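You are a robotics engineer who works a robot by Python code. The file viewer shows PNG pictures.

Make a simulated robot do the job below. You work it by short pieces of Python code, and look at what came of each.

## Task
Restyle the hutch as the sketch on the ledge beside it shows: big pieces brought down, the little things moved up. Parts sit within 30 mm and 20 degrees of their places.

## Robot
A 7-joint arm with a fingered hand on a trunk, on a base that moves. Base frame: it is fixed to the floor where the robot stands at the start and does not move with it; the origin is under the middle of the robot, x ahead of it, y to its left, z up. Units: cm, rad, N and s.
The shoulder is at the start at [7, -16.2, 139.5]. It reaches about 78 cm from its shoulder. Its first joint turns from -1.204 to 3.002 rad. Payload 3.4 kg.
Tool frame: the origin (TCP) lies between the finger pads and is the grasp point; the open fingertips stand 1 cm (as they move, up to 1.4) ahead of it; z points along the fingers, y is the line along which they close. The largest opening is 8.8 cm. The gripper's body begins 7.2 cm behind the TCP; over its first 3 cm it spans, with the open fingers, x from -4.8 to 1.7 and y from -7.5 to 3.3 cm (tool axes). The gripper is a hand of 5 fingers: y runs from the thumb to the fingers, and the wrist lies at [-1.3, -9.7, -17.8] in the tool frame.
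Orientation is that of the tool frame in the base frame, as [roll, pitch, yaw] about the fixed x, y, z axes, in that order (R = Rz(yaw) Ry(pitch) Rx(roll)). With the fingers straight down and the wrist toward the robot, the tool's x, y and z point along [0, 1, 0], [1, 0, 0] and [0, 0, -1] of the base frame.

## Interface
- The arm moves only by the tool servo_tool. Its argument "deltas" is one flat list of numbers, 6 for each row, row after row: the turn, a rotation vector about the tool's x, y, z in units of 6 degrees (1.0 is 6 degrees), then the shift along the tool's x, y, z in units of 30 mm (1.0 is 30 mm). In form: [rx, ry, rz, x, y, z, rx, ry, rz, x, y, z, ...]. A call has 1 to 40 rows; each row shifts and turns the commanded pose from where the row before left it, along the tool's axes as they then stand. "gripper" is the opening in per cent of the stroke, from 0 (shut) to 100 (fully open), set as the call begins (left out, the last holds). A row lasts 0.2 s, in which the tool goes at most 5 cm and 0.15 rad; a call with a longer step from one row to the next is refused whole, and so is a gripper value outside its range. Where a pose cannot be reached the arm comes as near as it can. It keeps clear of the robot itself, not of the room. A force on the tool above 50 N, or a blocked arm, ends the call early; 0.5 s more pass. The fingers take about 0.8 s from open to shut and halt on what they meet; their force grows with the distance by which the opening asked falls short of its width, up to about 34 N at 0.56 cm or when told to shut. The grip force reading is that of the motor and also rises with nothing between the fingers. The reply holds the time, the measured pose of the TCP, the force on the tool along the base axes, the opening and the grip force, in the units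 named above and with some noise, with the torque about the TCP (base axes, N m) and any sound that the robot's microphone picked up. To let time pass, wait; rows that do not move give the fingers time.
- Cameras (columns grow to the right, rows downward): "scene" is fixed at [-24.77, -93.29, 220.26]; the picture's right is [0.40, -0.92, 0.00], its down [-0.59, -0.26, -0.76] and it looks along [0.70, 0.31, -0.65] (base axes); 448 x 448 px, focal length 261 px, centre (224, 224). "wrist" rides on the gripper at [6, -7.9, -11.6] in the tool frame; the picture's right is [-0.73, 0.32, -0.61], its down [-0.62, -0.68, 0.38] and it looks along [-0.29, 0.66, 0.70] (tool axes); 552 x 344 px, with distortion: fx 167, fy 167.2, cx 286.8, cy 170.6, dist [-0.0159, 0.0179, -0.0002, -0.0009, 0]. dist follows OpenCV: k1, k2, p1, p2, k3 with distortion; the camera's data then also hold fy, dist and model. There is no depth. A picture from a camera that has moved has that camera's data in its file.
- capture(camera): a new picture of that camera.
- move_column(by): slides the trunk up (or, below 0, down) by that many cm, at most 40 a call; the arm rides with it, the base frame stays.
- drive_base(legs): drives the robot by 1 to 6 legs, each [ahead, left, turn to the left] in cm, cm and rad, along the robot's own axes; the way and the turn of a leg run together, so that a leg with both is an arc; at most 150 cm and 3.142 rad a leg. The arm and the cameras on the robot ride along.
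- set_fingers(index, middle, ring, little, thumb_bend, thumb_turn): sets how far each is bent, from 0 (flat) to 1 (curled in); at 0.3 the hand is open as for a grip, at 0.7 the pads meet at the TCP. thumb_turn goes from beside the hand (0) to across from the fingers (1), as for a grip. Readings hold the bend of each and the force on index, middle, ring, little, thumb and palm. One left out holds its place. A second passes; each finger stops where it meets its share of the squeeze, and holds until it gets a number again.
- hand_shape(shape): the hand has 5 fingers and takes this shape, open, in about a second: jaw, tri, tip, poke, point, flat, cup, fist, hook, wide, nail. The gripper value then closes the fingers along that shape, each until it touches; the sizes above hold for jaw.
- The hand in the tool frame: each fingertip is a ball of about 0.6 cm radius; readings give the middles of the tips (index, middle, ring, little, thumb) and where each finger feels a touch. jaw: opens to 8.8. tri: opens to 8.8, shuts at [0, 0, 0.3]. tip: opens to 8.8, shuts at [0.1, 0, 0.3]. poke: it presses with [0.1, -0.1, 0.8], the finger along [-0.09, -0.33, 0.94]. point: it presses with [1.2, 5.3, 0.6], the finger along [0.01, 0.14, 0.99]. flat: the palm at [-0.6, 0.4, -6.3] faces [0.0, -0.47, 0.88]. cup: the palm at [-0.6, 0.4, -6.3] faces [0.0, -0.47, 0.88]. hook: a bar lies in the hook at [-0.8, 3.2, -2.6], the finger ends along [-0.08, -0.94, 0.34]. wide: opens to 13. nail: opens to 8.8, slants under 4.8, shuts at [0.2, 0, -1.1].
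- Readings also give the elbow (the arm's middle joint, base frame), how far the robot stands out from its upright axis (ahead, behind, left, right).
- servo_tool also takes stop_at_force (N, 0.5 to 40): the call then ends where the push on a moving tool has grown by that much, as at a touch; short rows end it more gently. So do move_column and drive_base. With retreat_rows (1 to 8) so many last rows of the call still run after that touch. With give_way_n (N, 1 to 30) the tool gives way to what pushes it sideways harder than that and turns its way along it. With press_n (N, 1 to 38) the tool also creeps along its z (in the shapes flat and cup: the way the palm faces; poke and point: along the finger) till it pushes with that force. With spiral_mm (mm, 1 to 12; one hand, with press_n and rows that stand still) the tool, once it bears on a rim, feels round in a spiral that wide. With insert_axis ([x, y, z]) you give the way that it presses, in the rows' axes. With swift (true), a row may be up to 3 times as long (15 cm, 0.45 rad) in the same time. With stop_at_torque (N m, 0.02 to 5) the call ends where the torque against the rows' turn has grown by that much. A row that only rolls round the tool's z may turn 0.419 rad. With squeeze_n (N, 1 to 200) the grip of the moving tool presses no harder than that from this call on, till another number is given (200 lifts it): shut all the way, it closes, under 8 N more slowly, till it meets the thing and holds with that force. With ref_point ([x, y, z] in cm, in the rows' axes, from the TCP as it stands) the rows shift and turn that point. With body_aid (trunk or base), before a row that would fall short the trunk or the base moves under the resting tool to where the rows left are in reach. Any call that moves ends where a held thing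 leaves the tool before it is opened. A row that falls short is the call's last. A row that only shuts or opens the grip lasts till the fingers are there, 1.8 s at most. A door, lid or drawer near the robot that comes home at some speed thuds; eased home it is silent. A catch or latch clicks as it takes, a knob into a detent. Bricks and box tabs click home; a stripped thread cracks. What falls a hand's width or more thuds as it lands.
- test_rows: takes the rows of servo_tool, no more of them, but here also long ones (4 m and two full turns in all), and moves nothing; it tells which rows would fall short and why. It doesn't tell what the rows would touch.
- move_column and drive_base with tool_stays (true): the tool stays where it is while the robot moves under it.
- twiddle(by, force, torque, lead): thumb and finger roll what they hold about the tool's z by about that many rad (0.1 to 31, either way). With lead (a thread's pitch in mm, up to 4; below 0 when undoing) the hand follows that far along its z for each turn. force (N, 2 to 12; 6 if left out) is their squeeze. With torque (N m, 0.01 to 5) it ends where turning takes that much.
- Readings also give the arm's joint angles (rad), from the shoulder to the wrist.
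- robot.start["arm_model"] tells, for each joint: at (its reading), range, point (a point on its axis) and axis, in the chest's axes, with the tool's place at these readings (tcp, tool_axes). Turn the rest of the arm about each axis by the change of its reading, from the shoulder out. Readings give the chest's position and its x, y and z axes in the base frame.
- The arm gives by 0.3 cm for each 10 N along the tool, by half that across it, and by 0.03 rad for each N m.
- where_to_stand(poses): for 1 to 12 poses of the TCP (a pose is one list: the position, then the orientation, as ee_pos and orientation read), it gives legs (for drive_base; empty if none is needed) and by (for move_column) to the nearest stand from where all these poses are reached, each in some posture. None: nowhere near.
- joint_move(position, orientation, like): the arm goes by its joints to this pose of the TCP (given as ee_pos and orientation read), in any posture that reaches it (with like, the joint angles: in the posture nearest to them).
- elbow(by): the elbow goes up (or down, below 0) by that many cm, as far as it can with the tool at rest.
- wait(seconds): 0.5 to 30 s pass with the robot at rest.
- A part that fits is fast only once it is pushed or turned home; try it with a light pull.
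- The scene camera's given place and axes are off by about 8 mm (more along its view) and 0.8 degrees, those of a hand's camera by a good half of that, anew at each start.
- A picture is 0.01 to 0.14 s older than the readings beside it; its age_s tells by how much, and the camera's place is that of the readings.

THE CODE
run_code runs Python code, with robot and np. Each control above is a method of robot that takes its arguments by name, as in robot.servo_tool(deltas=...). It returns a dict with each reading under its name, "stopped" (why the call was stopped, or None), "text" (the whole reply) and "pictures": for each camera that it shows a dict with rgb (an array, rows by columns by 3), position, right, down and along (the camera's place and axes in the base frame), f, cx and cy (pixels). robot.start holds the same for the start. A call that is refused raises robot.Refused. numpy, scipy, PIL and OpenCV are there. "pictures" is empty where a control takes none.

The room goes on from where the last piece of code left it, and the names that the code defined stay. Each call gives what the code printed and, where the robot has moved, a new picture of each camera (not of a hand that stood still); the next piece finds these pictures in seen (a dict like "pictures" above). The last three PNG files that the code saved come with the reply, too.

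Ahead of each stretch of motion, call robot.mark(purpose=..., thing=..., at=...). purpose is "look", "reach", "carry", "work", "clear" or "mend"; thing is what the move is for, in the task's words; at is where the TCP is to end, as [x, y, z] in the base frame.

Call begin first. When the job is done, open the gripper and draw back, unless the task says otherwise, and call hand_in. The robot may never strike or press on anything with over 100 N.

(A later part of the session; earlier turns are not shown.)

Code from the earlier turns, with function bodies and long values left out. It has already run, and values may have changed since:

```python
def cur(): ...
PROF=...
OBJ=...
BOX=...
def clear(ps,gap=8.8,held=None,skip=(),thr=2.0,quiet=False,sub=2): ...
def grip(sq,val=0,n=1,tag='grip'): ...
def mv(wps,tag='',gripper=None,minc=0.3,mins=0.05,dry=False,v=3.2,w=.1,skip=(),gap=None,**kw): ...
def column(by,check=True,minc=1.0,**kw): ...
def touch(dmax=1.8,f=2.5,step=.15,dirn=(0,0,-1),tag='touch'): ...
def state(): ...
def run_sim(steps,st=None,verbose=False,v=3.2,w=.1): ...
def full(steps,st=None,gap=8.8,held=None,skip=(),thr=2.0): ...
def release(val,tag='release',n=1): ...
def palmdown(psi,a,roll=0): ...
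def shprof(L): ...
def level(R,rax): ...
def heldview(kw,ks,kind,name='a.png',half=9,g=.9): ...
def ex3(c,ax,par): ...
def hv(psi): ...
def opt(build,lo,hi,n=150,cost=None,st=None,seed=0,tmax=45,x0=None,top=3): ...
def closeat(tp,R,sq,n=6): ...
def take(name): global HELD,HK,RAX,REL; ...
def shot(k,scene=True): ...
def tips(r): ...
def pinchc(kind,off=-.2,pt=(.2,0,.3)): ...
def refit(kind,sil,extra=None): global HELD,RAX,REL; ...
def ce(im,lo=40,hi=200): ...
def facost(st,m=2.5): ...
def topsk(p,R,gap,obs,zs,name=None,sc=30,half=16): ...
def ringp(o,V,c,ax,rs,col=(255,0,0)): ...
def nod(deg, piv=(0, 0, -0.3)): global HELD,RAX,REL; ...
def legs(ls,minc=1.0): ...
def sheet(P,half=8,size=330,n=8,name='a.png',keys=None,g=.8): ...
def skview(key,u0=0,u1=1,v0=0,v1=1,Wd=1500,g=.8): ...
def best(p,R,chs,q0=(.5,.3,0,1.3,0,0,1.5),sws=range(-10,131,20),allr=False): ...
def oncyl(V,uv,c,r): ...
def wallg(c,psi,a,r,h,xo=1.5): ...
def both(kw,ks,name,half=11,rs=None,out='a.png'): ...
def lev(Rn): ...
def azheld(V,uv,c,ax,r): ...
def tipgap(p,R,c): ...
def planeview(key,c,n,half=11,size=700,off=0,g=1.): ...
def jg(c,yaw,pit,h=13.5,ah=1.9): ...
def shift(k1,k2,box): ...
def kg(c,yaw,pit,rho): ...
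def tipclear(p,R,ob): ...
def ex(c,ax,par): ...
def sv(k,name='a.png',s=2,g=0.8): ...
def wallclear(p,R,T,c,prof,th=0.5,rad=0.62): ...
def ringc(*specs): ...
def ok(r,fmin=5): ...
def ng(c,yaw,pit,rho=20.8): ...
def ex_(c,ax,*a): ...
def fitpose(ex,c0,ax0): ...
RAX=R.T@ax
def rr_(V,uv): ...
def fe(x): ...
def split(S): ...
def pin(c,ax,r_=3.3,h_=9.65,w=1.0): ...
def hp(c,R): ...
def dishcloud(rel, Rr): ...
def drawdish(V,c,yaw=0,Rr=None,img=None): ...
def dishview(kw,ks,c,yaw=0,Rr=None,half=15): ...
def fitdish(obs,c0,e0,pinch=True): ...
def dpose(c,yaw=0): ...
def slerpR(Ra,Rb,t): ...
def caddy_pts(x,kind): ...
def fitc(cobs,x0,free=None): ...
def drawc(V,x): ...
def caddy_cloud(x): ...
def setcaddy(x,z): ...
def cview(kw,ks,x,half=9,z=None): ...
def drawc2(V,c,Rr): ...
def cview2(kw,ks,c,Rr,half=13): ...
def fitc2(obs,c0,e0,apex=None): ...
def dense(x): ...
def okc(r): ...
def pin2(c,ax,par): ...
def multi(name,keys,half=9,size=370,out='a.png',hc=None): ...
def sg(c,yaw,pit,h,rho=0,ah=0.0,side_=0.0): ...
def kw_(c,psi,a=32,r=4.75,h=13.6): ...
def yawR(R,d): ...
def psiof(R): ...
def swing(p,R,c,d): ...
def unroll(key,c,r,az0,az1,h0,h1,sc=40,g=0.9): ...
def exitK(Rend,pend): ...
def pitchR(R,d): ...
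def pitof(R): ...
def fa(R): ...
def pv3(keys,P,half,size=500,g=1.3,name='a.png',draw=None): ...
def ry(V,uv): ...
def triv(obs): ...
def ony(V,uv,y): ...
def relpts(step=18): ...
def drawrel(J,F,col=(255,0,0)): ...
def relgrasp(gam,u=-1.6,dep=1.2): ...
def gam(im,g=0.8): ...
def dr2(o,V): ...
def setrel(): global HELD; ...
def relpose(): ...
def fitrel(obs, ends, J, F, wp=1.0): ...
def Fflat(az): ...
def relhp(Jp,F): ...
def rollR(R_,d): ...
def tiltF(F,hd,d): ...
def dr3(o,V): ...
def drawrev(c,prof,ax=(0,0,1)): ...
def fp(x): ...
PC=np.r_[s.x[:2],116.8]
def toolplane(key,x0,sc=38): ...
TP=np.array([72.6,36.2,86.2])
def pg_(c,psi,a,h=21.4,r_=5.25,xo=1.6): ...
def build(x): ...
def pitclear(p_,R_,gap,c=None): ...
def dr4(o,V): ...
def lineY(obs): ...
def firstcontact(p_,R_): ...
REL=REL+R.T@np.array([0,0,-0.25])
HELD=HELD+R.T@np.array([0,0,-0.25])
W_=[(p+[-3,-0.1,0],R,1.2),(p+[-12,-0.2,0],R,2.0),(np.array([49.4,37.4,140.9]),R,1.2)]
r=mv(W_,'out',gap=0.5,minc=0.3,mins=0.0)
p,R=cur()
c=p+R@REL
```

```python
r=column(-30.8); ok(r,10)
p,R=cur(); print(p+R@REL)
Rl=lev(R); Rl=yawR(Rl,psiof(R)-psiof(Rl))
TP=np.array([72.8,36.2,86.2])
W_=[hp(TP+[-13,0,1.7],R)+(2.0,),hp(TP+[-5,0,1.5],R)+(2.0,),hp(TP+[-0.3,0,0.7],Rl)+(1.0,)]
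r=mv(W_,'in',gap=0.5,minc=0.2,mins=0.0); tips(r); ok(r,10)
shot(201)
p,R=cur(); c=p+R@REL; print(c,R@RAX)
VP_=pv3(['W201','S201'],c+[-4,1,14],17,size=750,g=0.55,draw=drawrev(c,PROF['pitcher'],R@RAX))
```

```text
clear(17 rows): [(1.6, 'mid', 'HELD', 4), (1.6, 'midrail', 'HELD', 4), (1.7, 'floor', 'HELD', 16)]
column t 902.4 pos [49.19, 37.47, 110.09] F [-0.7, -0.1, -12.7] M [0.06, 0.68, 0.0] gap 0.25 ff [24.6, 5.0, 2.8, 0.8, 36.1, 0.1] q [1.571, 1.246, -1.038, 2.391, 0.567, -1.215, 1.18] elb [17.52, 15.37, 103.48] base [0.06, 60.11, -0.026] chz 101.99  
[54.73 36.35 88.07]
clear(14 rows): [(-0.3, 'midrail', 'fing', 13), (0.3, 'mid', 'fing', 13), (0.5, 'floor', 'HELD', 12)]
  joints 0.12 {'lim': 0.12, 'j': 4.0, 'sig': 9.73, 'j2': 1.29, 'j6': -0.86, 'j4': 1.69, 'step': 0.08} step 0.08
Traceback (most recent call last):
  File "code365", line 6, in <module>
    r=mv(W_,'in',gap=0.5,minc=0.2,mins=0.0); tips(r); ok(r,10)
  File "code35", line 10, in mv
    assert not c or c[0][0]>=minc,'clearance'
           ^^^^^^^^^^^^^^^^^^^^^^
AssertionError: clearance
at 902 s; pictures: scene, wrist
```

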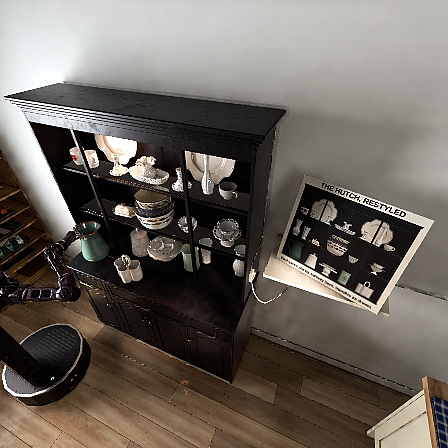

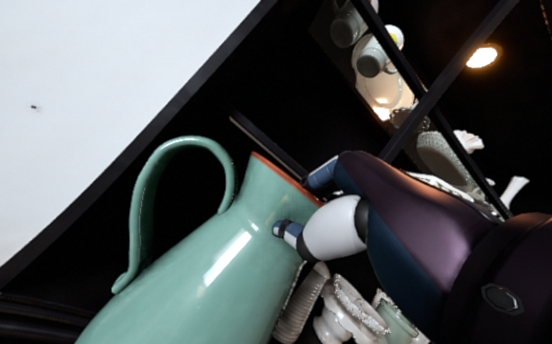

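```python
TP=np.array([72.5,36.2,86.2])
W_=[hp(TP+[-13,0,1.7],R)+(2.0,),hp(TP+[-5,0,1.3],R)+(2.0,),hp(TP+[-1.0,0,0.7],R)+(1.0,)]
r=mv(W_,'in',gap=0.5,minc=0.15,mins=0.0); tips(r); ok(r,10)
shot(201)
p,R=cur(); c=p+R@REL; print(c,R@RAX)
VP_=pv3(['W201','S201'],c+[-4,1,14],17,size=750,g=0.55,draw=drawrev(c,PROF['pitcher'],R@RAX))
```

```text
clear(13 rows): [(0.4, 'floor', 'HELD', 12), (0.4, 'midrail', 'fing', 12), (1.0, 'mid', 'fing', 12)]
  joints 0.12 {'lim': 0.12, 'j': 4.0, 'sig': 9.97, 'j2': 1.29, 'j6': -0.89, 'j4': 1.75, 'step': 0.08} step 0.08
in t 906.2 pos [66.16, 37.25, 108.76] F [0.1, -0.3, -12.8] M [0.09, 0.64, 0.01] gap 0.21 ff [23.5, 5.2, 2.7, 0.8, 35.9, 0.0] q [1.513, 0.888, -1.124, 1.726, 0.414, -0.885, 1.018] elb [27.05, 21.17, 102.15] base [0.06, 60.11, -0.026] chz 102.14  
   [[0.5, 0.26, 0.21], [-0.69, 0.07, 0.05], [-2.16, 0.2, -0.07], [-3.5, 1.29, -1.13], [0.21, -1.05, 0.18]] [[0.81, 1.56, -2.46], [-0.64, -0.26, -0.13], [-2.31, -0.22, -0.22], [-4.07, 1.61, -2.62], [0.08, -0.79, 0.25]] mean None gf 33.8
[71.65 36.14 86.73] [-0.01 -0.01  1.  ]
at 906 s; pictures: scene, wrist, a.png
```

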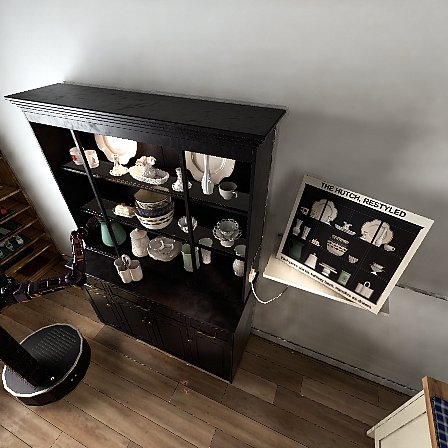

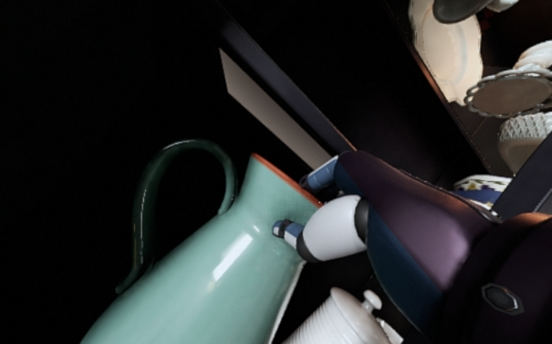

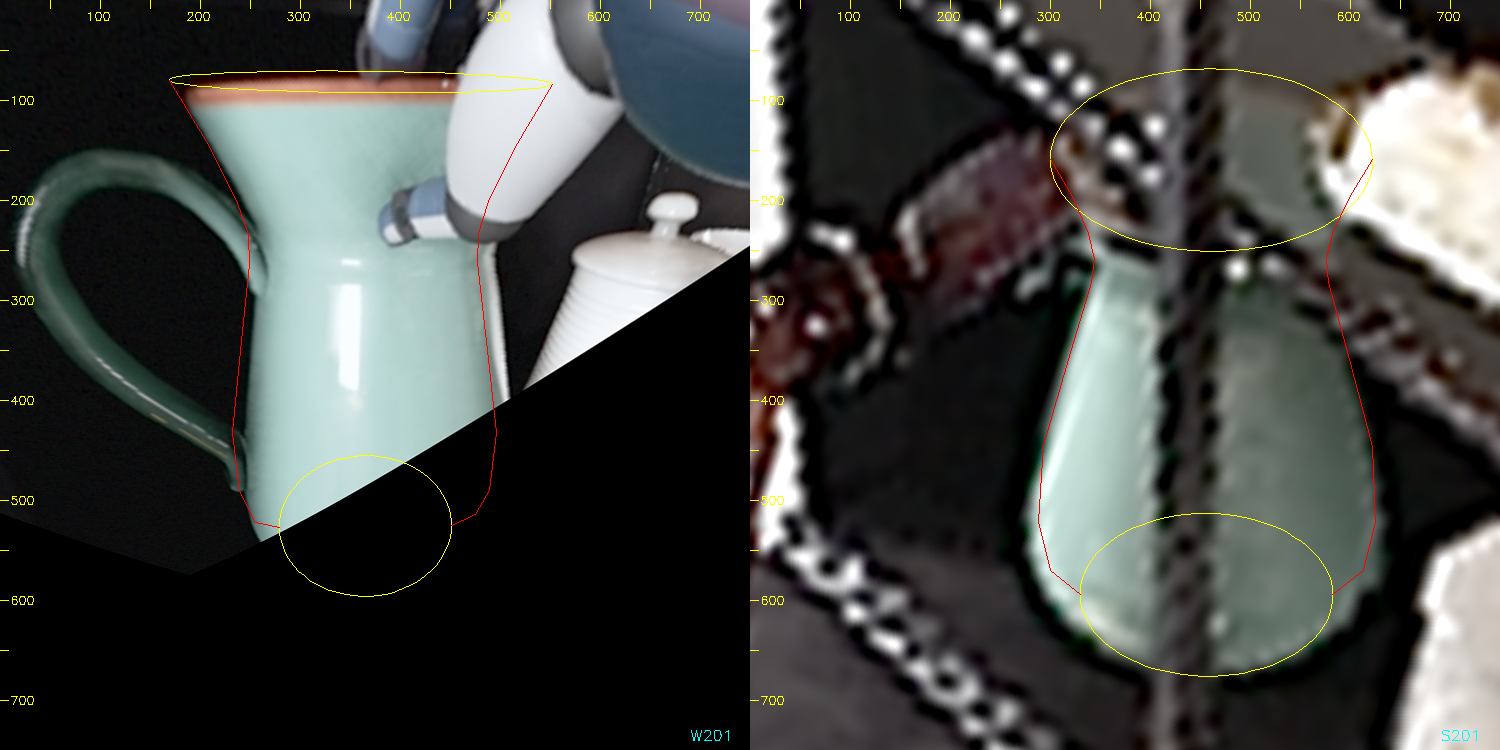

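```python
p,R=cur()
r=mv([(p+[0.9,0.35,-0.2],R,0.4)],'last',gap=0.5,minc=-0.3,mins=0.0)
r=touch(1.3,f=9.0,step=0.12); tips(r)
shot(202)
p,R=cur(); c=p+R@REL; print(c,R@RAX)
VP_=pv3(['W202','S202'],c+[-4,1,14],17,size=750,g=0.55,draw=drawrev(c,PROF['pitcher'],R@RAX))
```

```text
clear(5 rows): [(0.1, 'floor', 'HELD', 4), (0.1, 'midrail', 'fing', 3), (0.8, 'mid', 'fing', 4)]
  joints 0.28 {'lim': 0.53, 'j': 6.0, 'sig': 9.92, 'j2': 0.94, 'j6': -0.87, 'j4': 1.71, 'step': 0.05} step 0.05
last t 907.4 pos [66.93, 37.66, 108.62] F [-0.1, -0.2, -12.8] M [0.07, 0.68, -0.03] gap 0.21 ff [25.6, 5.6, 2.6, 1.2, 37.3, 0.0] q [1.513, 0.859, -1.126, 1.686, 0.403, -0.871, 1.011] elb [27.61, 21.63, 101.99] base [0.06, 60.11, -0.026] chz 102.14  
touch t 910.0 pos [66.94, 37.62, 107.93] F [0.1, -0.4, -7.9] M [0.02, 0.57, -0.02] gap 0.23 ff [27.3, 5.4, 3.1, 1.3, 36.9, 0.0] q [1.522, 0.867, -1.161, 1.691, 0.389, -0.862, 1.044] elb [27.63, 21.37, 102.15] base [0.06, 60.11, -0.026] chz 101.99 STOP stopped in row 11: the force on the tool changed by as much as was asked; the commanded pose now lies on the row's line, as far along as the tool got
   [[0.5, 0.26, 0.21], [-0.57, 0.19, 0.17], [-2.23, 0.08, -0.01], [-3.54, 1.23, -1.12], [0.21, -1.05, 0.18]] [[0.71, 1.49, -2.39], [-0.53, -0.29, -0.06], [-2.28, -0.21, -0.21], [-4.08, 1.54, -2.54], [0.11, -0.77, 0.34]] mean None gf 34.2
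[72.5  36.51 85.92] [-0.01 -0.01  1.  ]
at 910 s; pictures: scene, wrist, a.png
```

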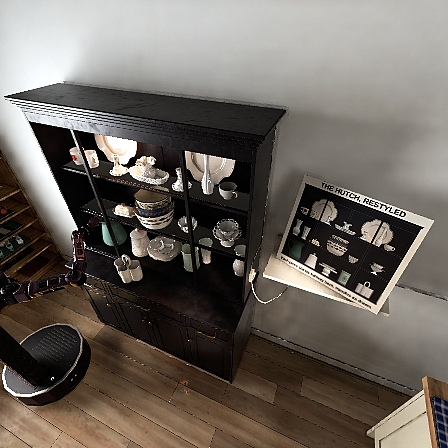

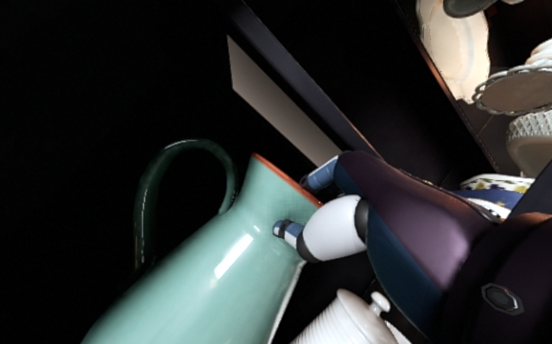

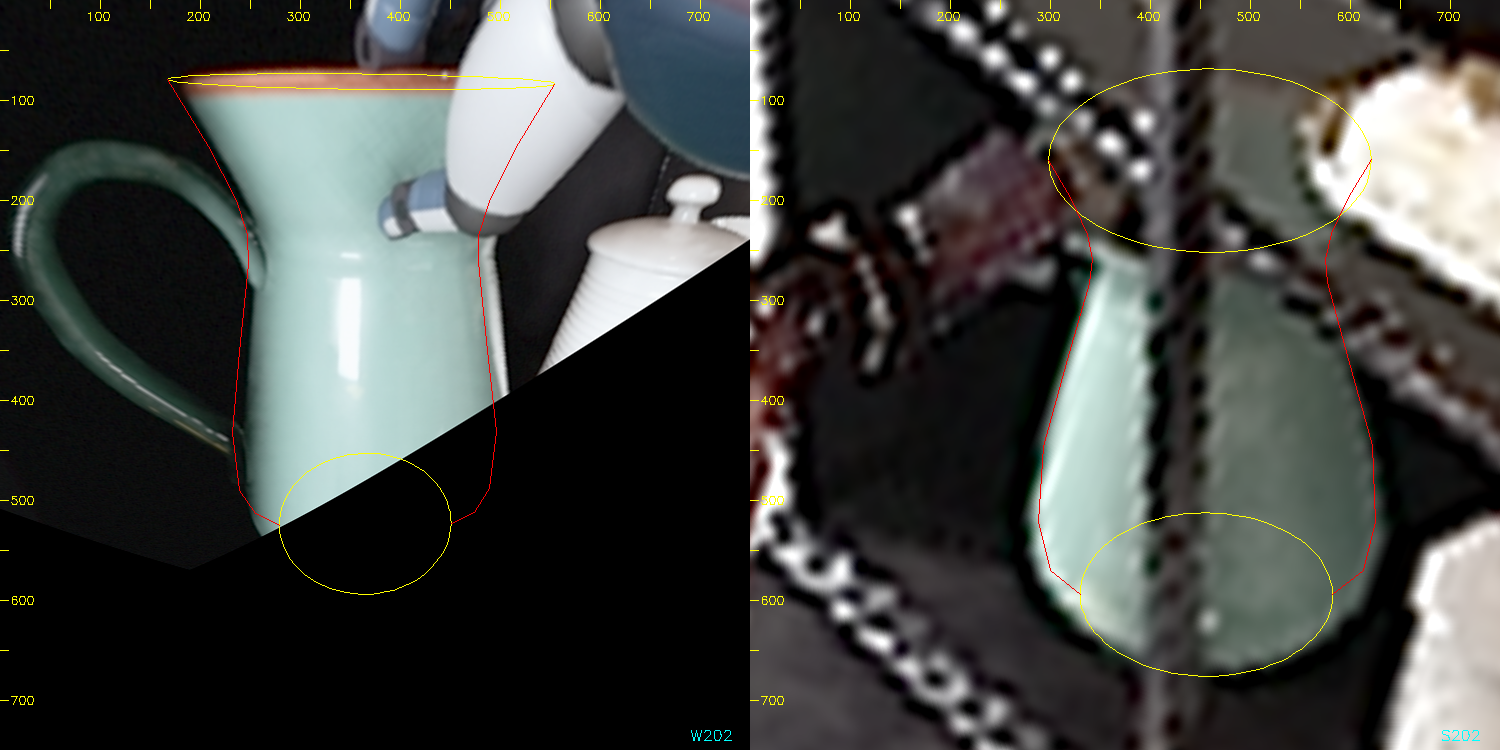

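```python
robot.mark(purpose='clear',thing='green pitcher',at=[51,36,108])
r=release(10); r=release(45)
HELD=None
PC=np.array([72.2,35.8,86.2]); OBJ['pitcher']=('pitcher',PC[0],PC[1],86.2); BOX['phandle']=(70.5,74.5,42,50,94.5,110)
shot(203)
VP_=pv3(['W203','S203'],PC+[-4,1,14],17,size=750,g=0.55,draw=drawrev(PC,PROF['pitcher']))
p,R=cur(); print(p)
for dx,dz,a,gp_ in ((-0.3,0.1,60,8),(-1,0.3,66,8),(-3,0.35,66,8),(-4.5,0.35,66,8)):
    p_=p+[dx,0,dz]; print(dx,pitclear(p_,palmdown(0,a),gp_),end=' '); clear([(p_,palmdown(0,a)),(p_+[0,0,.01],palmdown(0,a))],gap=gp_,skip=('o:pitcher',))
```

```text
release t 911.6 pos [66.99, 37.85, 108.17] F [1.1, 0.9, 1.9] M [-0.19, 0.2, 0.18] gap 0.94 ff [1.0, 0.0, 0.0, 6.1, 4.3, 0.1] q [1.524, 0.866, -1.161, 1.688, 0.394, -0.857, 1.038] elb [27.9, 21.55, 102.15] base [0.06, 60.11, -0.026] chz 102.02  
release t 913.5 pos [66.98, 37.61, 107.89] F [0.5, 0.6, 0.9] M [0.0, 0.02, 0.0] gap 4.01 ff [0.0, 0.1, 0.0, 0.0, 0.0, 0.0] q [1.518, 0.866, -1.161, 1.686, 0.389, -0.857, 1.044] elb [27.5, 21.67, 101.97] base [0.06, 60.11, -0.026] chz 102.02  
[ 66.98  37.61 107.89]
-0.3 {'fing': (1.27, [0.7, 4.1, -3.4]), 'thumb': (1.74, [0.0, -4.6, 0.1]), 'palm': (2.79, [-1.5, 2.0, -6.9])} clear(2 rows): [(0.8, 'midrail', 'fing', 1), (1.6, 'mid', 'fing', 1)]
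-1 {'fing': (1.18, [0.6, 4.6, -1.6]), 'thumb': (1.99, [0.0, -4.6, 0.1]), 'palm': (3.75, [-1.5, 2.0, -6.9])} clear(2 rows): [(0.7, 'midrail', 'fing', 1), (1.5, 'mid', 'fing', 1)]
-3 {'fing': (0.47, [0.5, 4.6, 0.2]), 'thumb': (3.9, [0.0, -4.6, 0.1]), 'palm': (5.68, [-1.5, 2.0, -6.9])} clear(2 rows): [(0.8, 'midrail', 'fing', 0), (1.6, 'mid', 'fing', 1)]
-4.5 {'fing': (0.78, [-0.9, 4.6, 0.2]), 'thumb': (5.34, [0.0, -4.6, 0.1]), 'palm': (7.13, [-1.5, 2.0, -6.9])} clear(2 rows): [(1.4, 'midrail', 'fing', 0)]
at 914 s; pictures: scene, wrist, a.png
```

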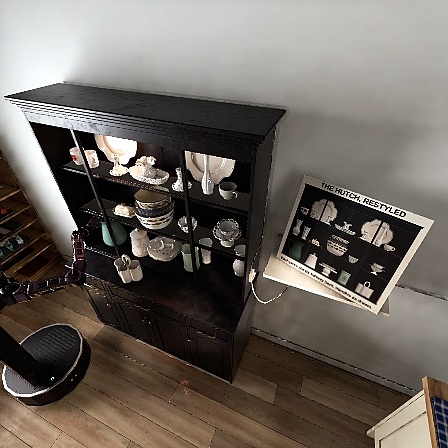

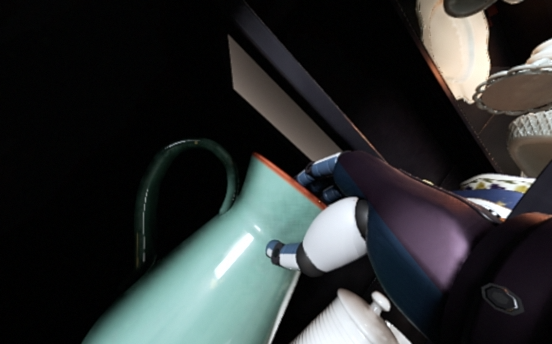

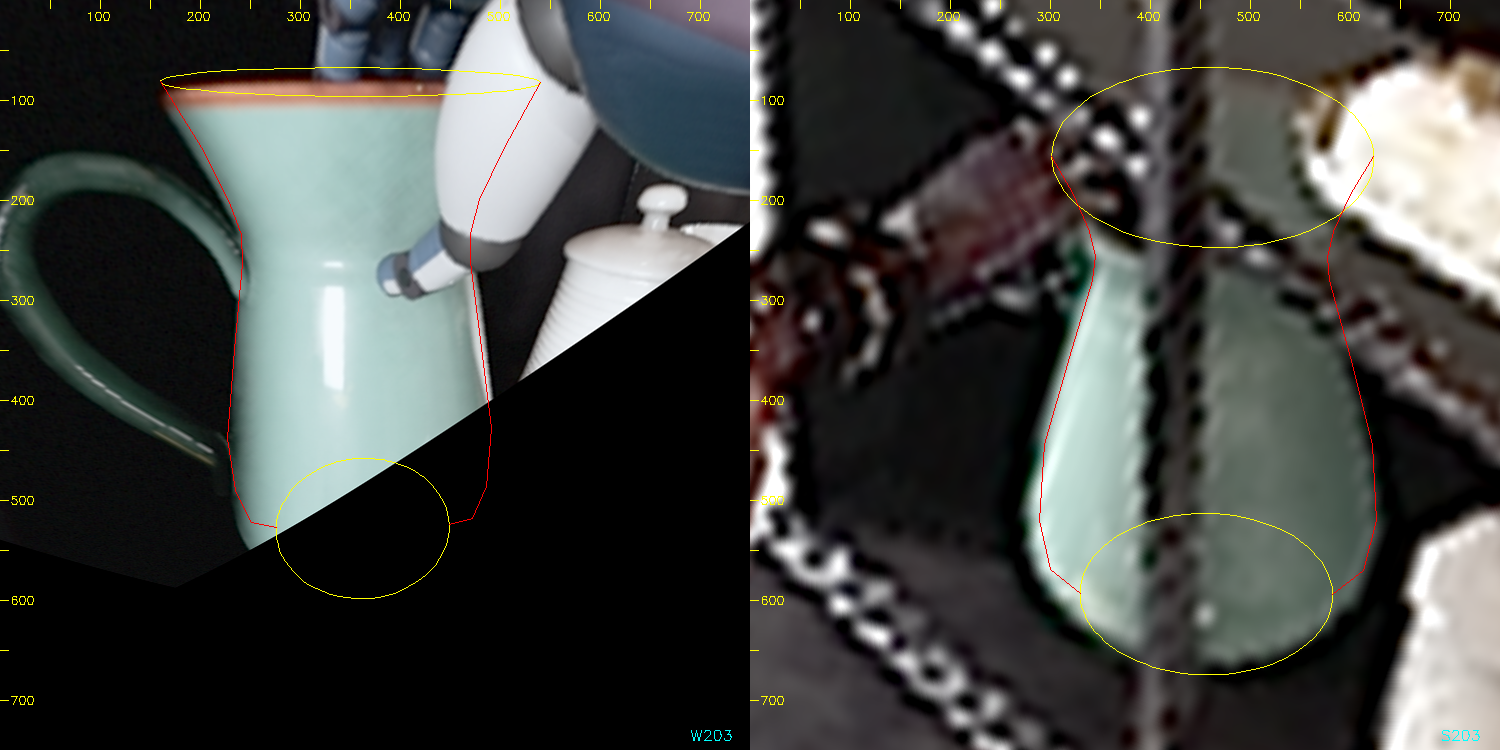

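```python
OBJ['pitcher']=('pitcher',72.2,35.9,86.2); PC=np.array([72.2,35.9,86.2])
print(PROF['bulb'],PROF['flared'],OBJ['bulb'],OBJ['flared'])
import io,contextlib
with contextlib.redirect_stdout(io.StringIO()):
    sheet(np.array([81.8,-58.6,97.]),half=13,size=370,n=8,name='a.png',g=0.8)
    sheet(np.array([81.4,-33.7,95.]),half=11,size=370,n=8,name='b.png',g=1.0)
```

```text
[(0, 3.6), (1.5, 3.2), (4, 4.4), (7, 4.7), (10, 3.9), (12, 2.6), (18, 2.7), (21.3, 3.8)] [(0, 3.2), (1.5, 3.1), (2.5, 2.6), (9, 3.1), (14, 3.7), (17.3, 4.5)] ('bulb', 81.8, -58.4, 86.2) ('flared', np.float64(81.4), np.float64(-33.7), 86.2)
at 914 s; pictures: a.png, b.png
```

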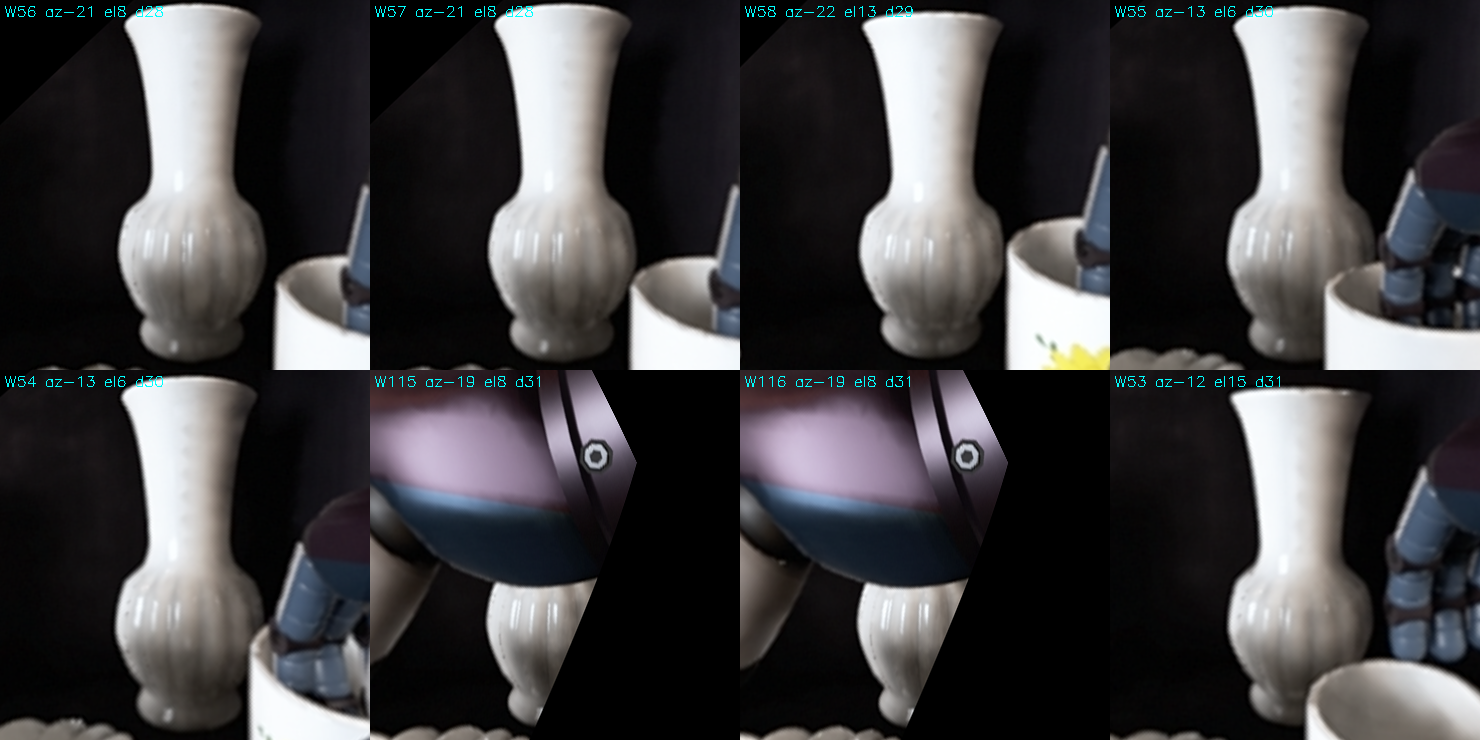

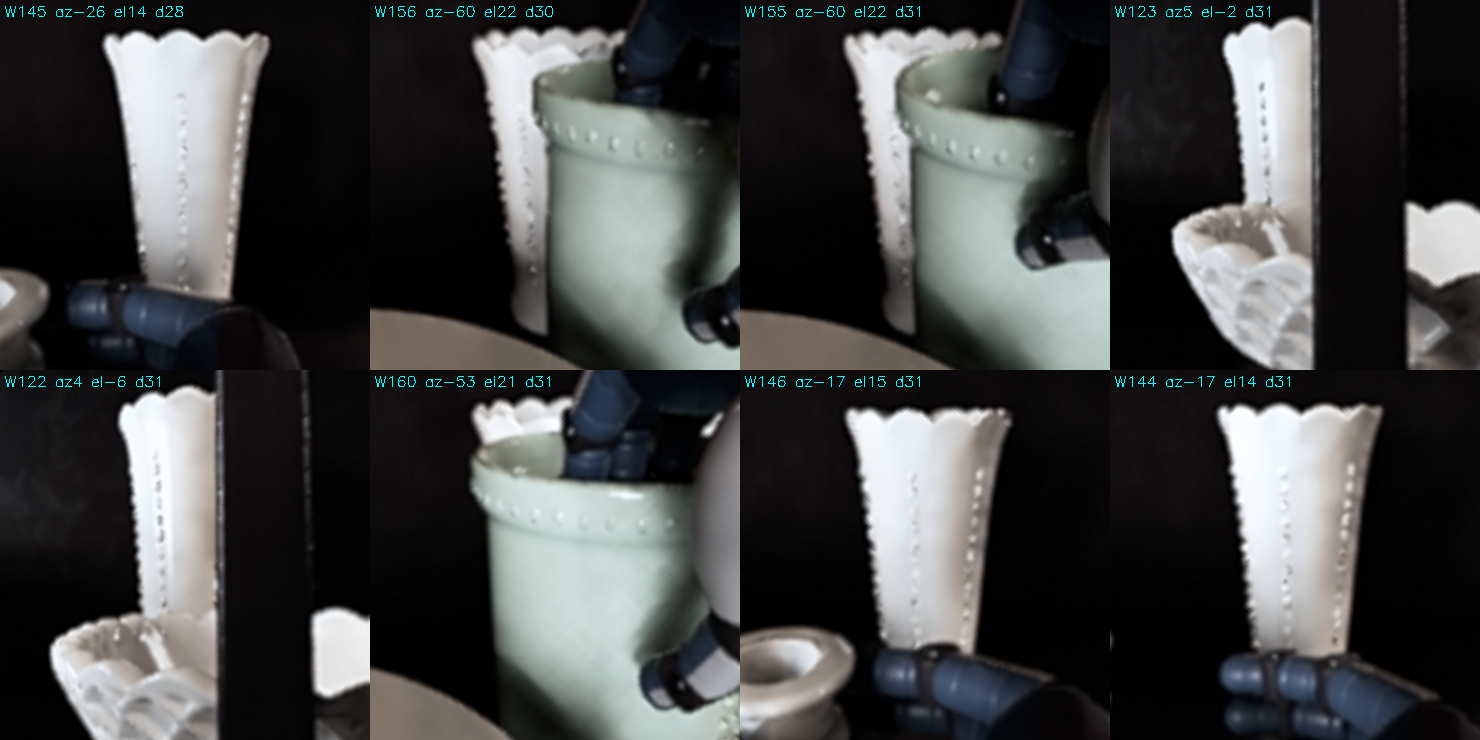

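```python
PROF['bulb']=[(0,3.5),(1.2,3.7),(2,3.4),(4,4.7),(6.5,5.1),(9,4.5),(11,3.1),(12.5,2.8),(16,3.0),(19,3.5),(21.5,4.3)]
BB=np.array([81.8,-58.9,86.2]); OBJ['bulb']=('bulb',BB[0],BB[1],86.2); TU=np.array([73.0,45.2,116.8])
multi('bulb',['W56','W177','S203'],half=13,size=480)
p,R=cur(); R66=palmdown(0,66)
def build(x):
    fr,ez,dx,dy,dz,yaw,pit,y2,dz2,dx2,dy2,yaw2=x
    g,Rg=sg(BB,yaw,pit,16.2,ah=0.4); t,Rt=sg(TU,yaw2,pit,16.2,ah=0.4); Ry=yawR(Rg,y2-yaw)
    S=[('arm',[(p+[-1,0,0.3],R66),(p+[-6,0,0.5],R66),(np.array([52,34,ez]),slerpR(R66,Ry,fr))]),('base',(0,dy,0)),('base',(dx,0,dz)),
       ('arm',[(g+[-15,2,0],slerpR(Ry,Rg,0.6)),(g-5*hv(yaw),Rg),(g,Rg),(g+[-1,1,1.5],Rg),(g+[-14,5,2],slerpR(Ry,Rg,0.5)),(np.array([52+dx,-53,107]),Ry)]),
       ('base',(0,0,dz2)),('base',(-dx,0,0)),('base',(dx2,dy2,0)),('arm',[(t+[-12,-2,2],Rt),(t+[0,0,1],Rt),(t,Rt)])]
    return S
res=opt(build,[0.2,110,0,-102,-12,0,4,15,24,-2,80,30],[1,118,7,-78,6,22,10,45,38,2,108,45],n=800,tmax=80,cost=lambda x,s:0.004*abs(x[2])+0.004*abs(x[9])+(0.02 if abs(x[4])>1 else 0))
```

```text
0.138 [  0.6 118.    7.  -87.   -0.4  22.    9.5  42.1  34.1  -0.   90.5  45. ] 0.17 {'lim': 0.27, 'j': 4.0, 'sig': 7.35, 'j2': 1.45, 'j6': -0.59, 'j4': 1.31, 'step': 0.16} [ 1.18  0.71 -0.92  1.39  0.44 -0.59  2.18]
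0.136 [  0.6 118.    7.  -88.8   0.2  22.   10.   45.   36.3  -0.2  91.   44.8] 0.16 {'lim': 0.26, 'j': 4.0, 'sig': 7.44, 'j2': 1.42, 'j6': -0.57, 'j4': 1.34, 'step': 0.17} [ 1.13  0.68 -0.94  1.39  0.34 -0.57  2.27]
0.136 [  0.7 118.    6.1 -94.8  -0.9  21.3   9.5  45.   31.5  -0.7  89.2  45. ] 0.16 {'lim': 0.18, 'j': 4.0, 'sig': 9.61, 'j2': 1.27, 'j6': -0.78, 'j4': 1.35, 'step': 0.17} [ 1.25  0.51 -0.93  1.39  0.3  -0.78  2.27]
472 tries
at 914 s; pictures: a.png
```

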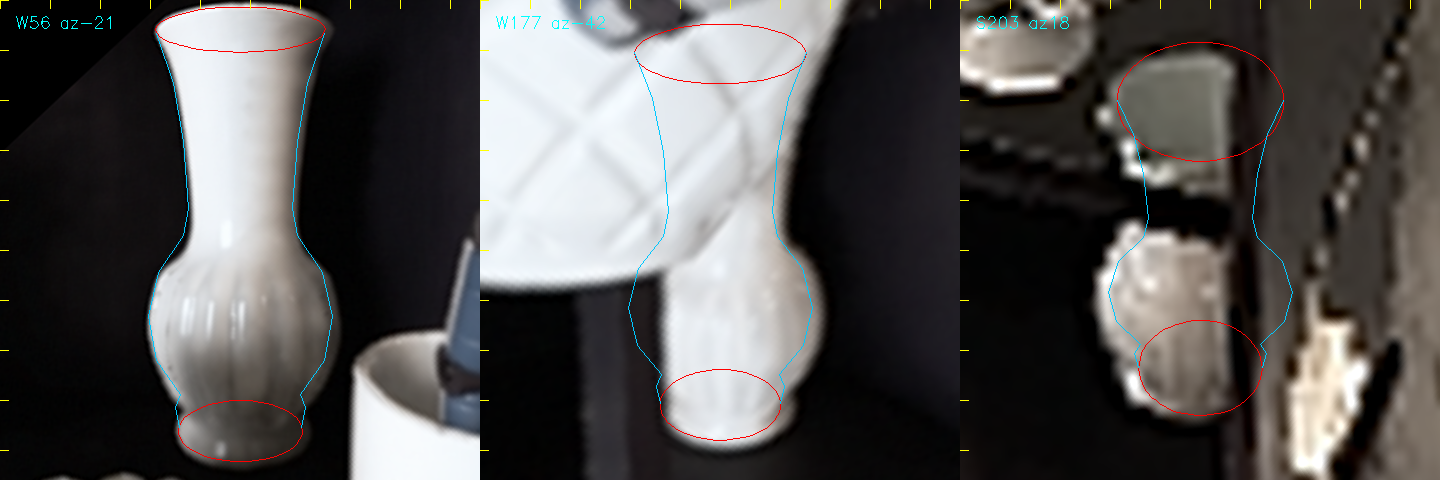

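```python
BB=np.array([81.2,-58.8,86.2]); OBJ['bulb']=('bulb',BB[0],BB[1],86.2)
for x in ([0.6,115,3,-91,0,18,7,42,33,0,91,42],[0.6,115,0,-93,0,15,7,42,33,0,93,42]):
    S=build(x); run_sim(S,state(),True)
S=build([0.6,115,3,-91,0,18,7,42,33,0,91,42])
full(S[:3]+[('arm',S[3][1][:3])],gap=8.0,thr=2.0)
```

```text
arm {'lim': 0.32, 'j': 4.0, 'sig': 9.46, 'j2': 1.32, 'j6': -0.8, 'j4': 1.69, 'step': 0.16} err 0 step 0.16 end [ 1.34  1.32 -0.74  2.2   0.66 -1.03  1.87] sw 66
 arm {'lim': 0.19, 'j': 4.0, 'sig': 8.6, 'j2': 1.32, 'j6': -0.84, 'j4': 1.16, 'step': 0.19} err 0 step 0.19 end [ 0.97  1.31 -0.64  2.32  0.52 -0.98  2.56] sw 72
 arm {'lim': 0.19, 'j': 4.0, 'sig': 8.6, 'j2': 1.31, 'j6': -0.7, 'j4': 1.44, 'step': 0.15} err 0 step 0.15 end [ 1.14  0.61 -0.87  1.44  0.23 -0.7   2.34] sw 58
 arm {'lim': 0.32, 'j': 4.0, 'sig': 9.46, 'j2': 1.32, 'j6': -0.8, 'j4': 1.69, 'step': 0.16} err 0 step 0.16 end [ 1.34  1.32 -0.74  2.2   0.66 -1.03  1.87] sw 66
 arm {'lim': 0.16, 'j': 4.0, 'sig': 8.17, 'j2': 1.32, 'j6': -0.81, 'j4': 0.93, 'step': 0.23} err 0 step 0.23 end [ 0.98  1.22 -0.62  2.35  0.49 -1.09  2.54] sw 68
 arm {'lim': 0.16, 'j': 4.0, 'sig': 9.22, 'j2': 1.22, 'j6': -0.71, 'j4': 1.44, 'step': 0.15} err 0 step 0.15 end [ 1.13  0.61 -0.85  1.44  0.23 -0.71  2.31] sw 57
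 arm {'lim': 0.32, 'j': 4.0, 'sig': 9.46, 'j2': 1.32, 'j6': -0.8, 'j4': 1.69, 'step': 0.16} err 0 step 0.16 end [ 1.34  1.32 -0.74  2.2   0.66 -1.03  1.87] sw 66
 arm {'lim': 0.32, 'j': 4.0, 'sig': 9.37, 'j2': 1.32, 'j6': -0.79, 'j4': 1.05, 'step': 0.18} err 0 step 0.18 end [ 1.28  0.54 -0.84  1.05 -0.   -0.79  2.45] sw 54
score 0.15 {'lim': 0.32, 'j': 4.0, 'sig': 9.37, 'j2': 1.32, 'j6': -0.79, 'j4': 1.05, 'step': 0.18}
clear(16 rows): [(-0.4, 'o:pitcher', 'fing', 0), (0.6, 'midrail', 'fing', 0), (1.4, 'mid', 'fing', 0)]
clear(32 rows): []
clear(3 rows): []
clear(14 rows): [(-0.1, 'sideR', 'fing', 10), (0.8, 'o:bulb', 'thumb', 13)]
forearm: []
at 914 s; pictures: none, as the robot has not moved
```

```python
S=build([0.6,115,1,-93,0,8,7,42,33,0,93,42])
full(S[:3]+[('arm',S[3][1][:3])],gap=8.0,thr=2.0)
r=mv([(p+[-0.9,0,0.25],R66,0.3)],'uncurl',gripper=100,gap=8,mins=0.0,skip=('o:pitcher',),w=0.06); tips(r)
W_=[(p+[-3,0,0.4],R66,1.5),(p+[-6.5,0,0.6],R66),S[0][1][2]]
r=mv(W_,'exit pitcher',gap=8,mins=0.0,minc=0.2)
shot(204)
g,Rg=sg(BB,8,7,16.2,ah=0.4)
robot.mark(purpose='reach',thing='bulb vase',at=[float(v) for v in g])
r=legs([(1,-93)])
shot(205)
VP_=pv3(['W204','S205'],PC+[0,2,13],17,size=600,g=0.6,draw=drawrev(PC,PROF['pitcher']),name='b.png')
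VP_=pv3(['W205','S205'],BB+[0,0,11],13,size=600,g=0.8,draw=drawrev(BB,PROF['bulb']))
```

```text
arm {'lim': 0.32, 'j': 4.0, 'sig': 9.46, 'j2': 1.32, 'j6': -0.8, 'j4': 1.69, 'step': 0.16} err 0 step 0.16 end [ 1.34  1.32 -0.74  2.2   0.66 -1.03  1.87] sw 66
 arm {'lim': 0.21, 'j': 6.0, 'sig': 6.87, 'j2': 1.32, 'j6': -0.9, 'j4': 0.82, 'step': 0.23} err 0 step 0.23 end [ 1.36  0.35 -0.88  0.82 -0.22 -0.9   2.62] sw 53
score 0.1 {'lim': 0.21, 'j': 6.0, 'sig': 6.87, 'j2': 1.32, 'j6': -0.8, 'j4': 0.82, 'step': 0.23}
clear(16 rows): [(-0.4, 'o:pitcher', 'fing', 0), (0.6, 'midrail', 'fing', 0), (1.4, 'mid', 'fing', 0)]
clear(33 rows): []
clear(2 rows): []
clear(14 rows): [(0.8, 'o:bulb', 'thumb', 13), (0.8, 'sideR', 'fing', 11)]
forearm: []
clear(6 rows): [(0.6, 'midrail', 'fing', 0), (1.4, 'mid', 'fing', 0)]
  joints 0.22 {'lim': 0.56, 'j': 6.0, 'sig': 9.84, 'j2': 0.95, 'j6': -0.77, 'j4': 1.69, 'step': 0.11} step 0.11
uncurl t 915.1 pos [66.06, 37.61, 108.26] F [-0.3, 0.5, 0.2] M [-0.01, -0.03, -0.02] gap 8.26 ff [0.1, 0.0, 0.0, 0.0, 0.1, 0.1] q [1.297, 0.887, -1.023, 1.784, -0.075, -0.768, 1.293] elb [26.68, 20.97, 97.65] base [0.06, 60.11, -0.026] chz 102.02  
   [[0.51, 4.93, 0.17], [-0.94, 4.95, 0.29], [-2.28, 5.02, -0.03], [-3.56, 4.83, -1.65], [-0.03, -4.99, 0.1]] None mean None gf 0.1
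clear(14 rows): [(0.5, 'o:pitcher', 'fing', 0), (0.6, 'midrail', 'fing', 0), (1.4, 'mid', 'fing', 0)]
  joints 0.23 {'lim': 0.32, 'j': 4.0, 'sig': 9.43, 'j2': 1.32, 'j6': -0.77, 'j4': 1.78, 'step': 0.1} step 0.1
exit pitcher t 919.1 pos [52.06, 34.11, 114.77] F [0.3, -0.5, -0.1] M [-0.01, 0.0, -0.01] gap 8.26 ff [0.0, 0.0, 0.0, 0.0, 0.1, 0.0] q [1.325, 1.246, -0.723, 2.178, 0.653, -1.051, 1.833] elb [17.06, 15.08, 101.36] base [0.06, 60.11, -0.026] chz 102.07  
clear(48 rows): []
drive t 924.8 pos [54.17, -58.77, 114.86] F [0.2, 0.4, 0.3] M [0.01, 0.01, 0.05] gap 8.26 ff [0.0, 0.1, 0.0, 0.1, 0.0, 0.1] q [1.325, 1.248, -0.721, 2.18, 0.653, -1.052, 1.834] elb [19.43, -78.51, 101.32] base [1.2, -33.84, -0.008] chz 102.07
at 925 s; pictures: scene, wrist, b.png, a.png
```

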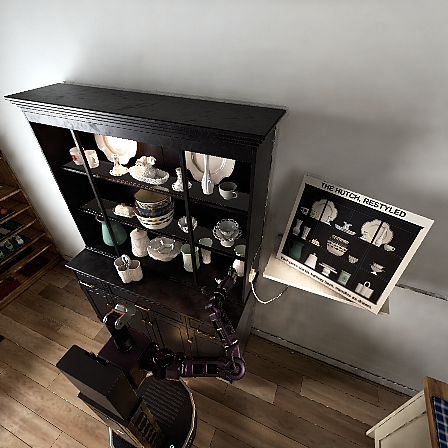

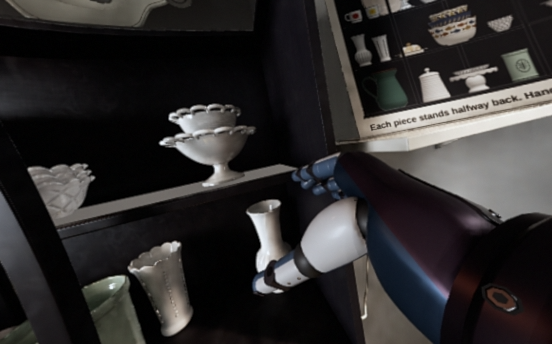

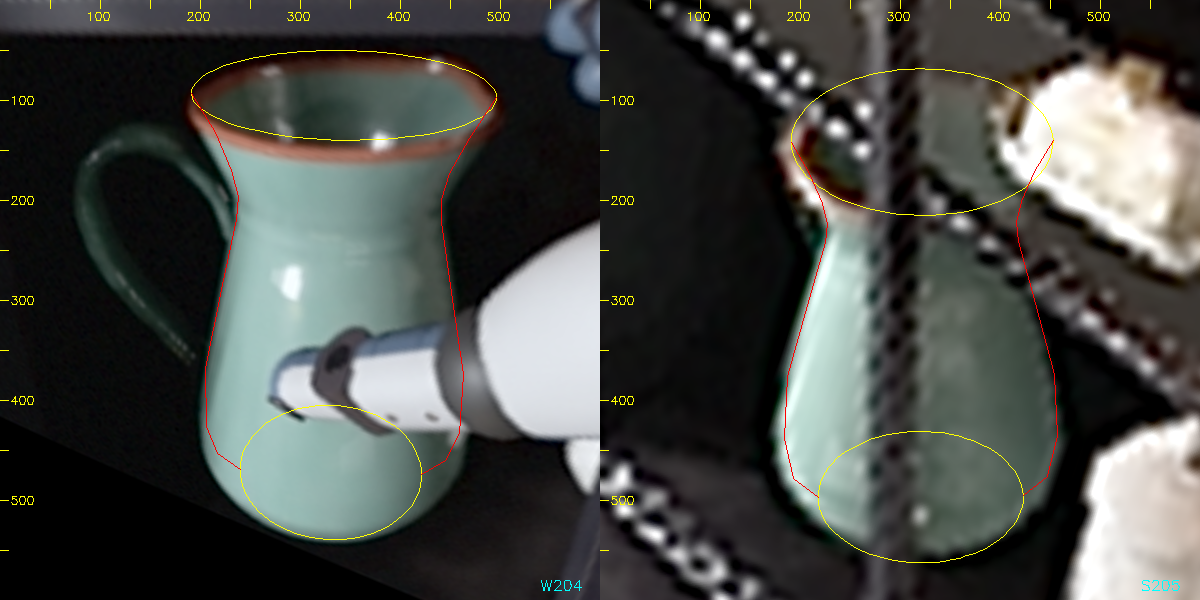

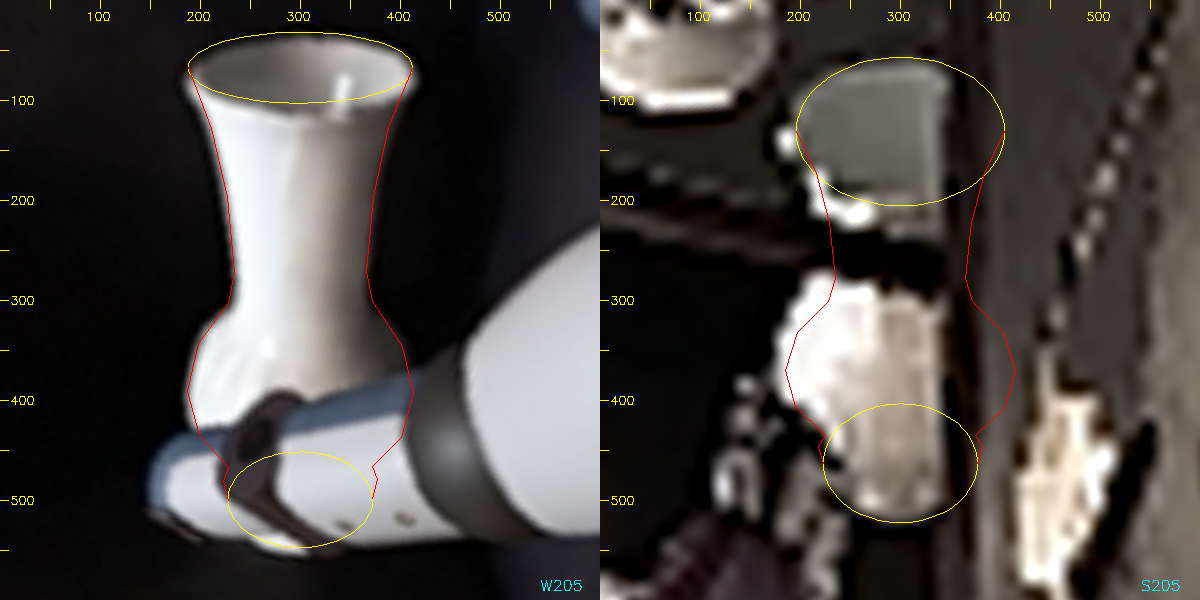

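```python
BB=np.array([80.95,-58.75,86.2]); OBJ['bulb']=('bulb',BB[0],BB[1],86.2)
g,Rg=sg(BB,8,7,16.2,ah=0.4); Ry=yawR(Rg,34)
r=mv([(np.array([59,-57,105.]),slerpR(Ry,Rg,0.3)),(g+[-14,1.5,0.3],slerpR(Ry,Rg,0.65)),(g+[-6,0,0],Rg)],'pre bulb',gap=8.6,mins=0.0)
shot(206)
VP_=pv3(['W206','W205'],BB+[0,0,11],13,size=700,g=0.9,draw=drawrev(BB,PROF['bulb']))
```

```text
clear(14 rows): [(1.1, 'sideR', 'fing', 13)]
  joints 0.14 {'lim': 0.14, 'j': 6.0, 'sig': 9.88, 'j2': 1.26, 'j6': -1.05, 'j4': 1.38, 'step': 0.17} step 0.17
pre bulb t 928.6 pos [75.27, -58.75, 102.55] F [-0.3, 0.3, 0.2] M [0.03, -0.02, 0.04] gap 8.27 ff [0.0, 0.0, 0.1, 0.0, 0.0, 0.0] q [1.218, 0.518, -0.857, 1.358, -0.161, -1.22, 2.567] elb [35.17, -63.47, 94.13] base [1.2, -33.84, -0.008] chz 101.9
at 929 s; pictures: scene, wrist, a.png
```

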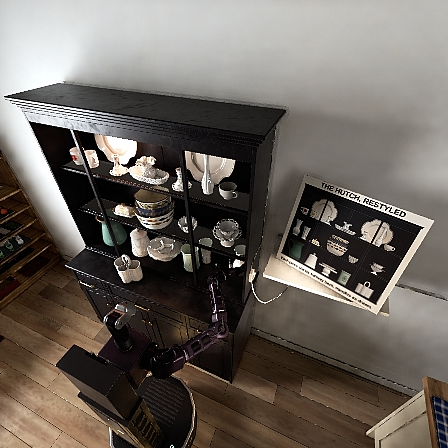

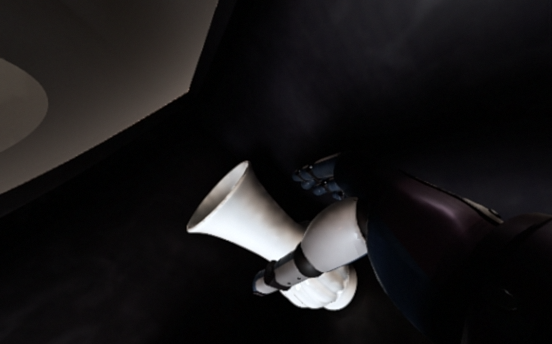

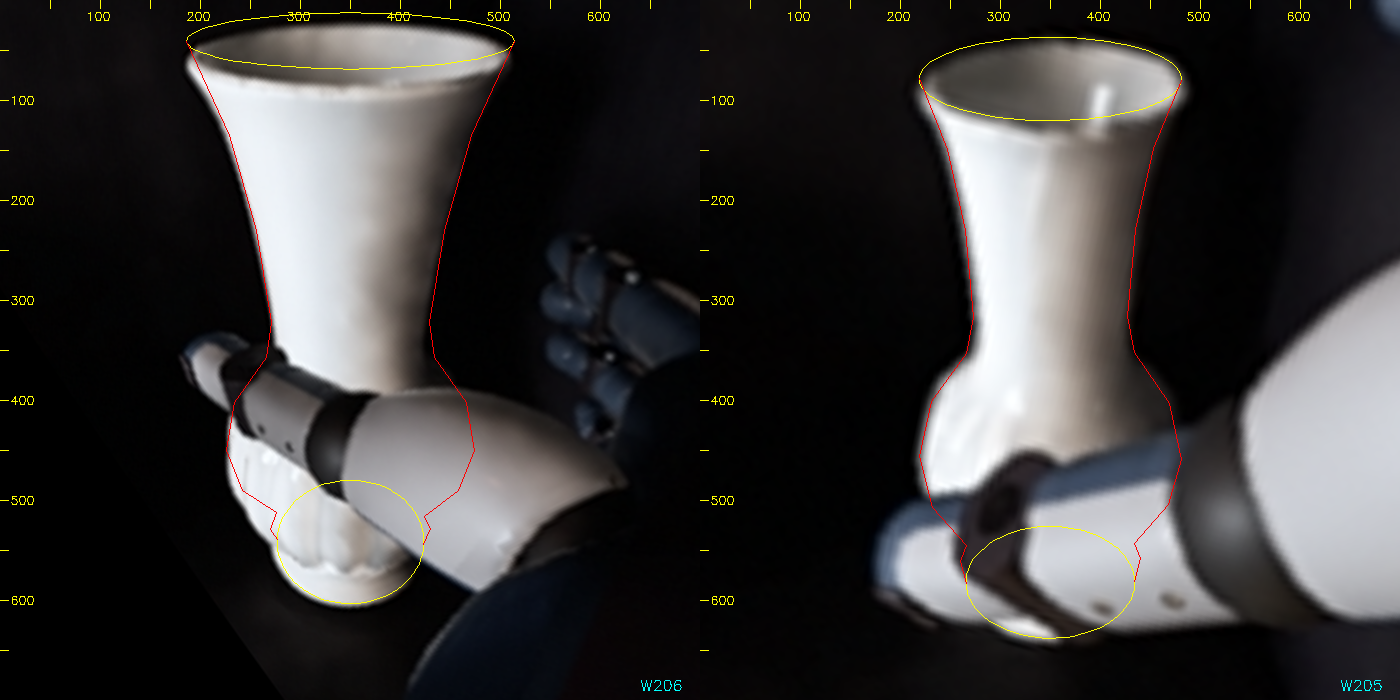

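```python
PROF['bulb'][-1]=(21.1,4.3); PROF['bulb'][-2]=(18.7,3.5)
r=mv([(g,Rg,1.8)],'in',gap=8.6,mins=0.0,minc=0.3)
r=closeat(g,Rg,14,n=7); r=grip(14,n=2)
take('bulb'); HK='bulb'
shot(207)
Vw,Vs=heldview('W207','S207','bulb',half=14)
```

```text
clear(6 rows): [(0.9, 'o:bulb', 'thumb', 5), (1.0, 'sideR', 'fing', 0)]
  joints 0.19 {'lim': 0.19, 'j': 6.0, 'sig': 7.75, 'j2': 0.52, 'j6': -0.96, 'j4': 0.9, 'step': 0.12} step 0.12
in t 930.2 pos [81.02, -58.57, 102.55] F [-0.8, 0.7, -1.0] M [0.01, -0.02, 0.0] gap 8.27 ff [0.0, 0.1, 0.0, 0.0, 0.0, 0.0] q [1.335, 0.344, -0.86, 0.904, -0.234, -0.962, 2.601] elb [37.82, -58.46, 96.68] base [1.2, -33.84, -0.008] chz 101.9  
close t 932.1 pos [81.07, -58.84, 102.19] F [0.5, 0.9, -0.4] M [0.01, -0.01, -0.02] gap 6.27 ff [0.0, 5.1, 0.7, 0.0, 6.5, 0.1] q [1.332, 0.344, -0.86, 0.897, -0.239, -0.951, 2.606] elb [37.3, -58.7, 96.57] base [1.2, -33.84, -0.008] chz 101.9  
   [[0.5, 4.09, 0.58], [-0.9, 3.39, 0.34], [-2.26, 3.31, 0.08], [-3.63, 3.41, -0.98], [0.09, -3.36, 0.23]] [None, [-0.93, 2.91, 0.31], [-2.25, 2.92, 0.09], None, [0.08, -2.96, 0.1]] [0.12, 0.45, -0.14] 13.3
grip t 932.7 pos [81.09, -58.89, 102.18] F [1.1, 0.5, 0.8] M [-0.1, -0.02, -0.01] gap 5.99 ff [2.4, 8.1, 2.3, 0.0, 12.6, 0.0] q [1.333, 0.344, -0.86, 0.895, -0.241, -0.951, 2.606] elb [37.3, -58.7, 96.57] base [1.2, -33.84, -0.008] chz 101.9  
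  gf 13.9 tips [[0.49, 3.72, 0.45], [-0.95, 3.15, 0.21], [-2.28, 3.26, -0.01], [-3.46, 3.35, -0.98], [0.09, -3.36, 0.23]] [('touch', [[0.65, 3.17, -0.35], [-0.87, 2.93, 0.29], [-2.24, 2.77, -0.11], None, [0.04, -3.1, -0.05]])]
held base [ 80.95 -58.75  86.2 ] axis [-0.  0.  1.]
at 933 s; pictures: scene, wrist, a.png
```

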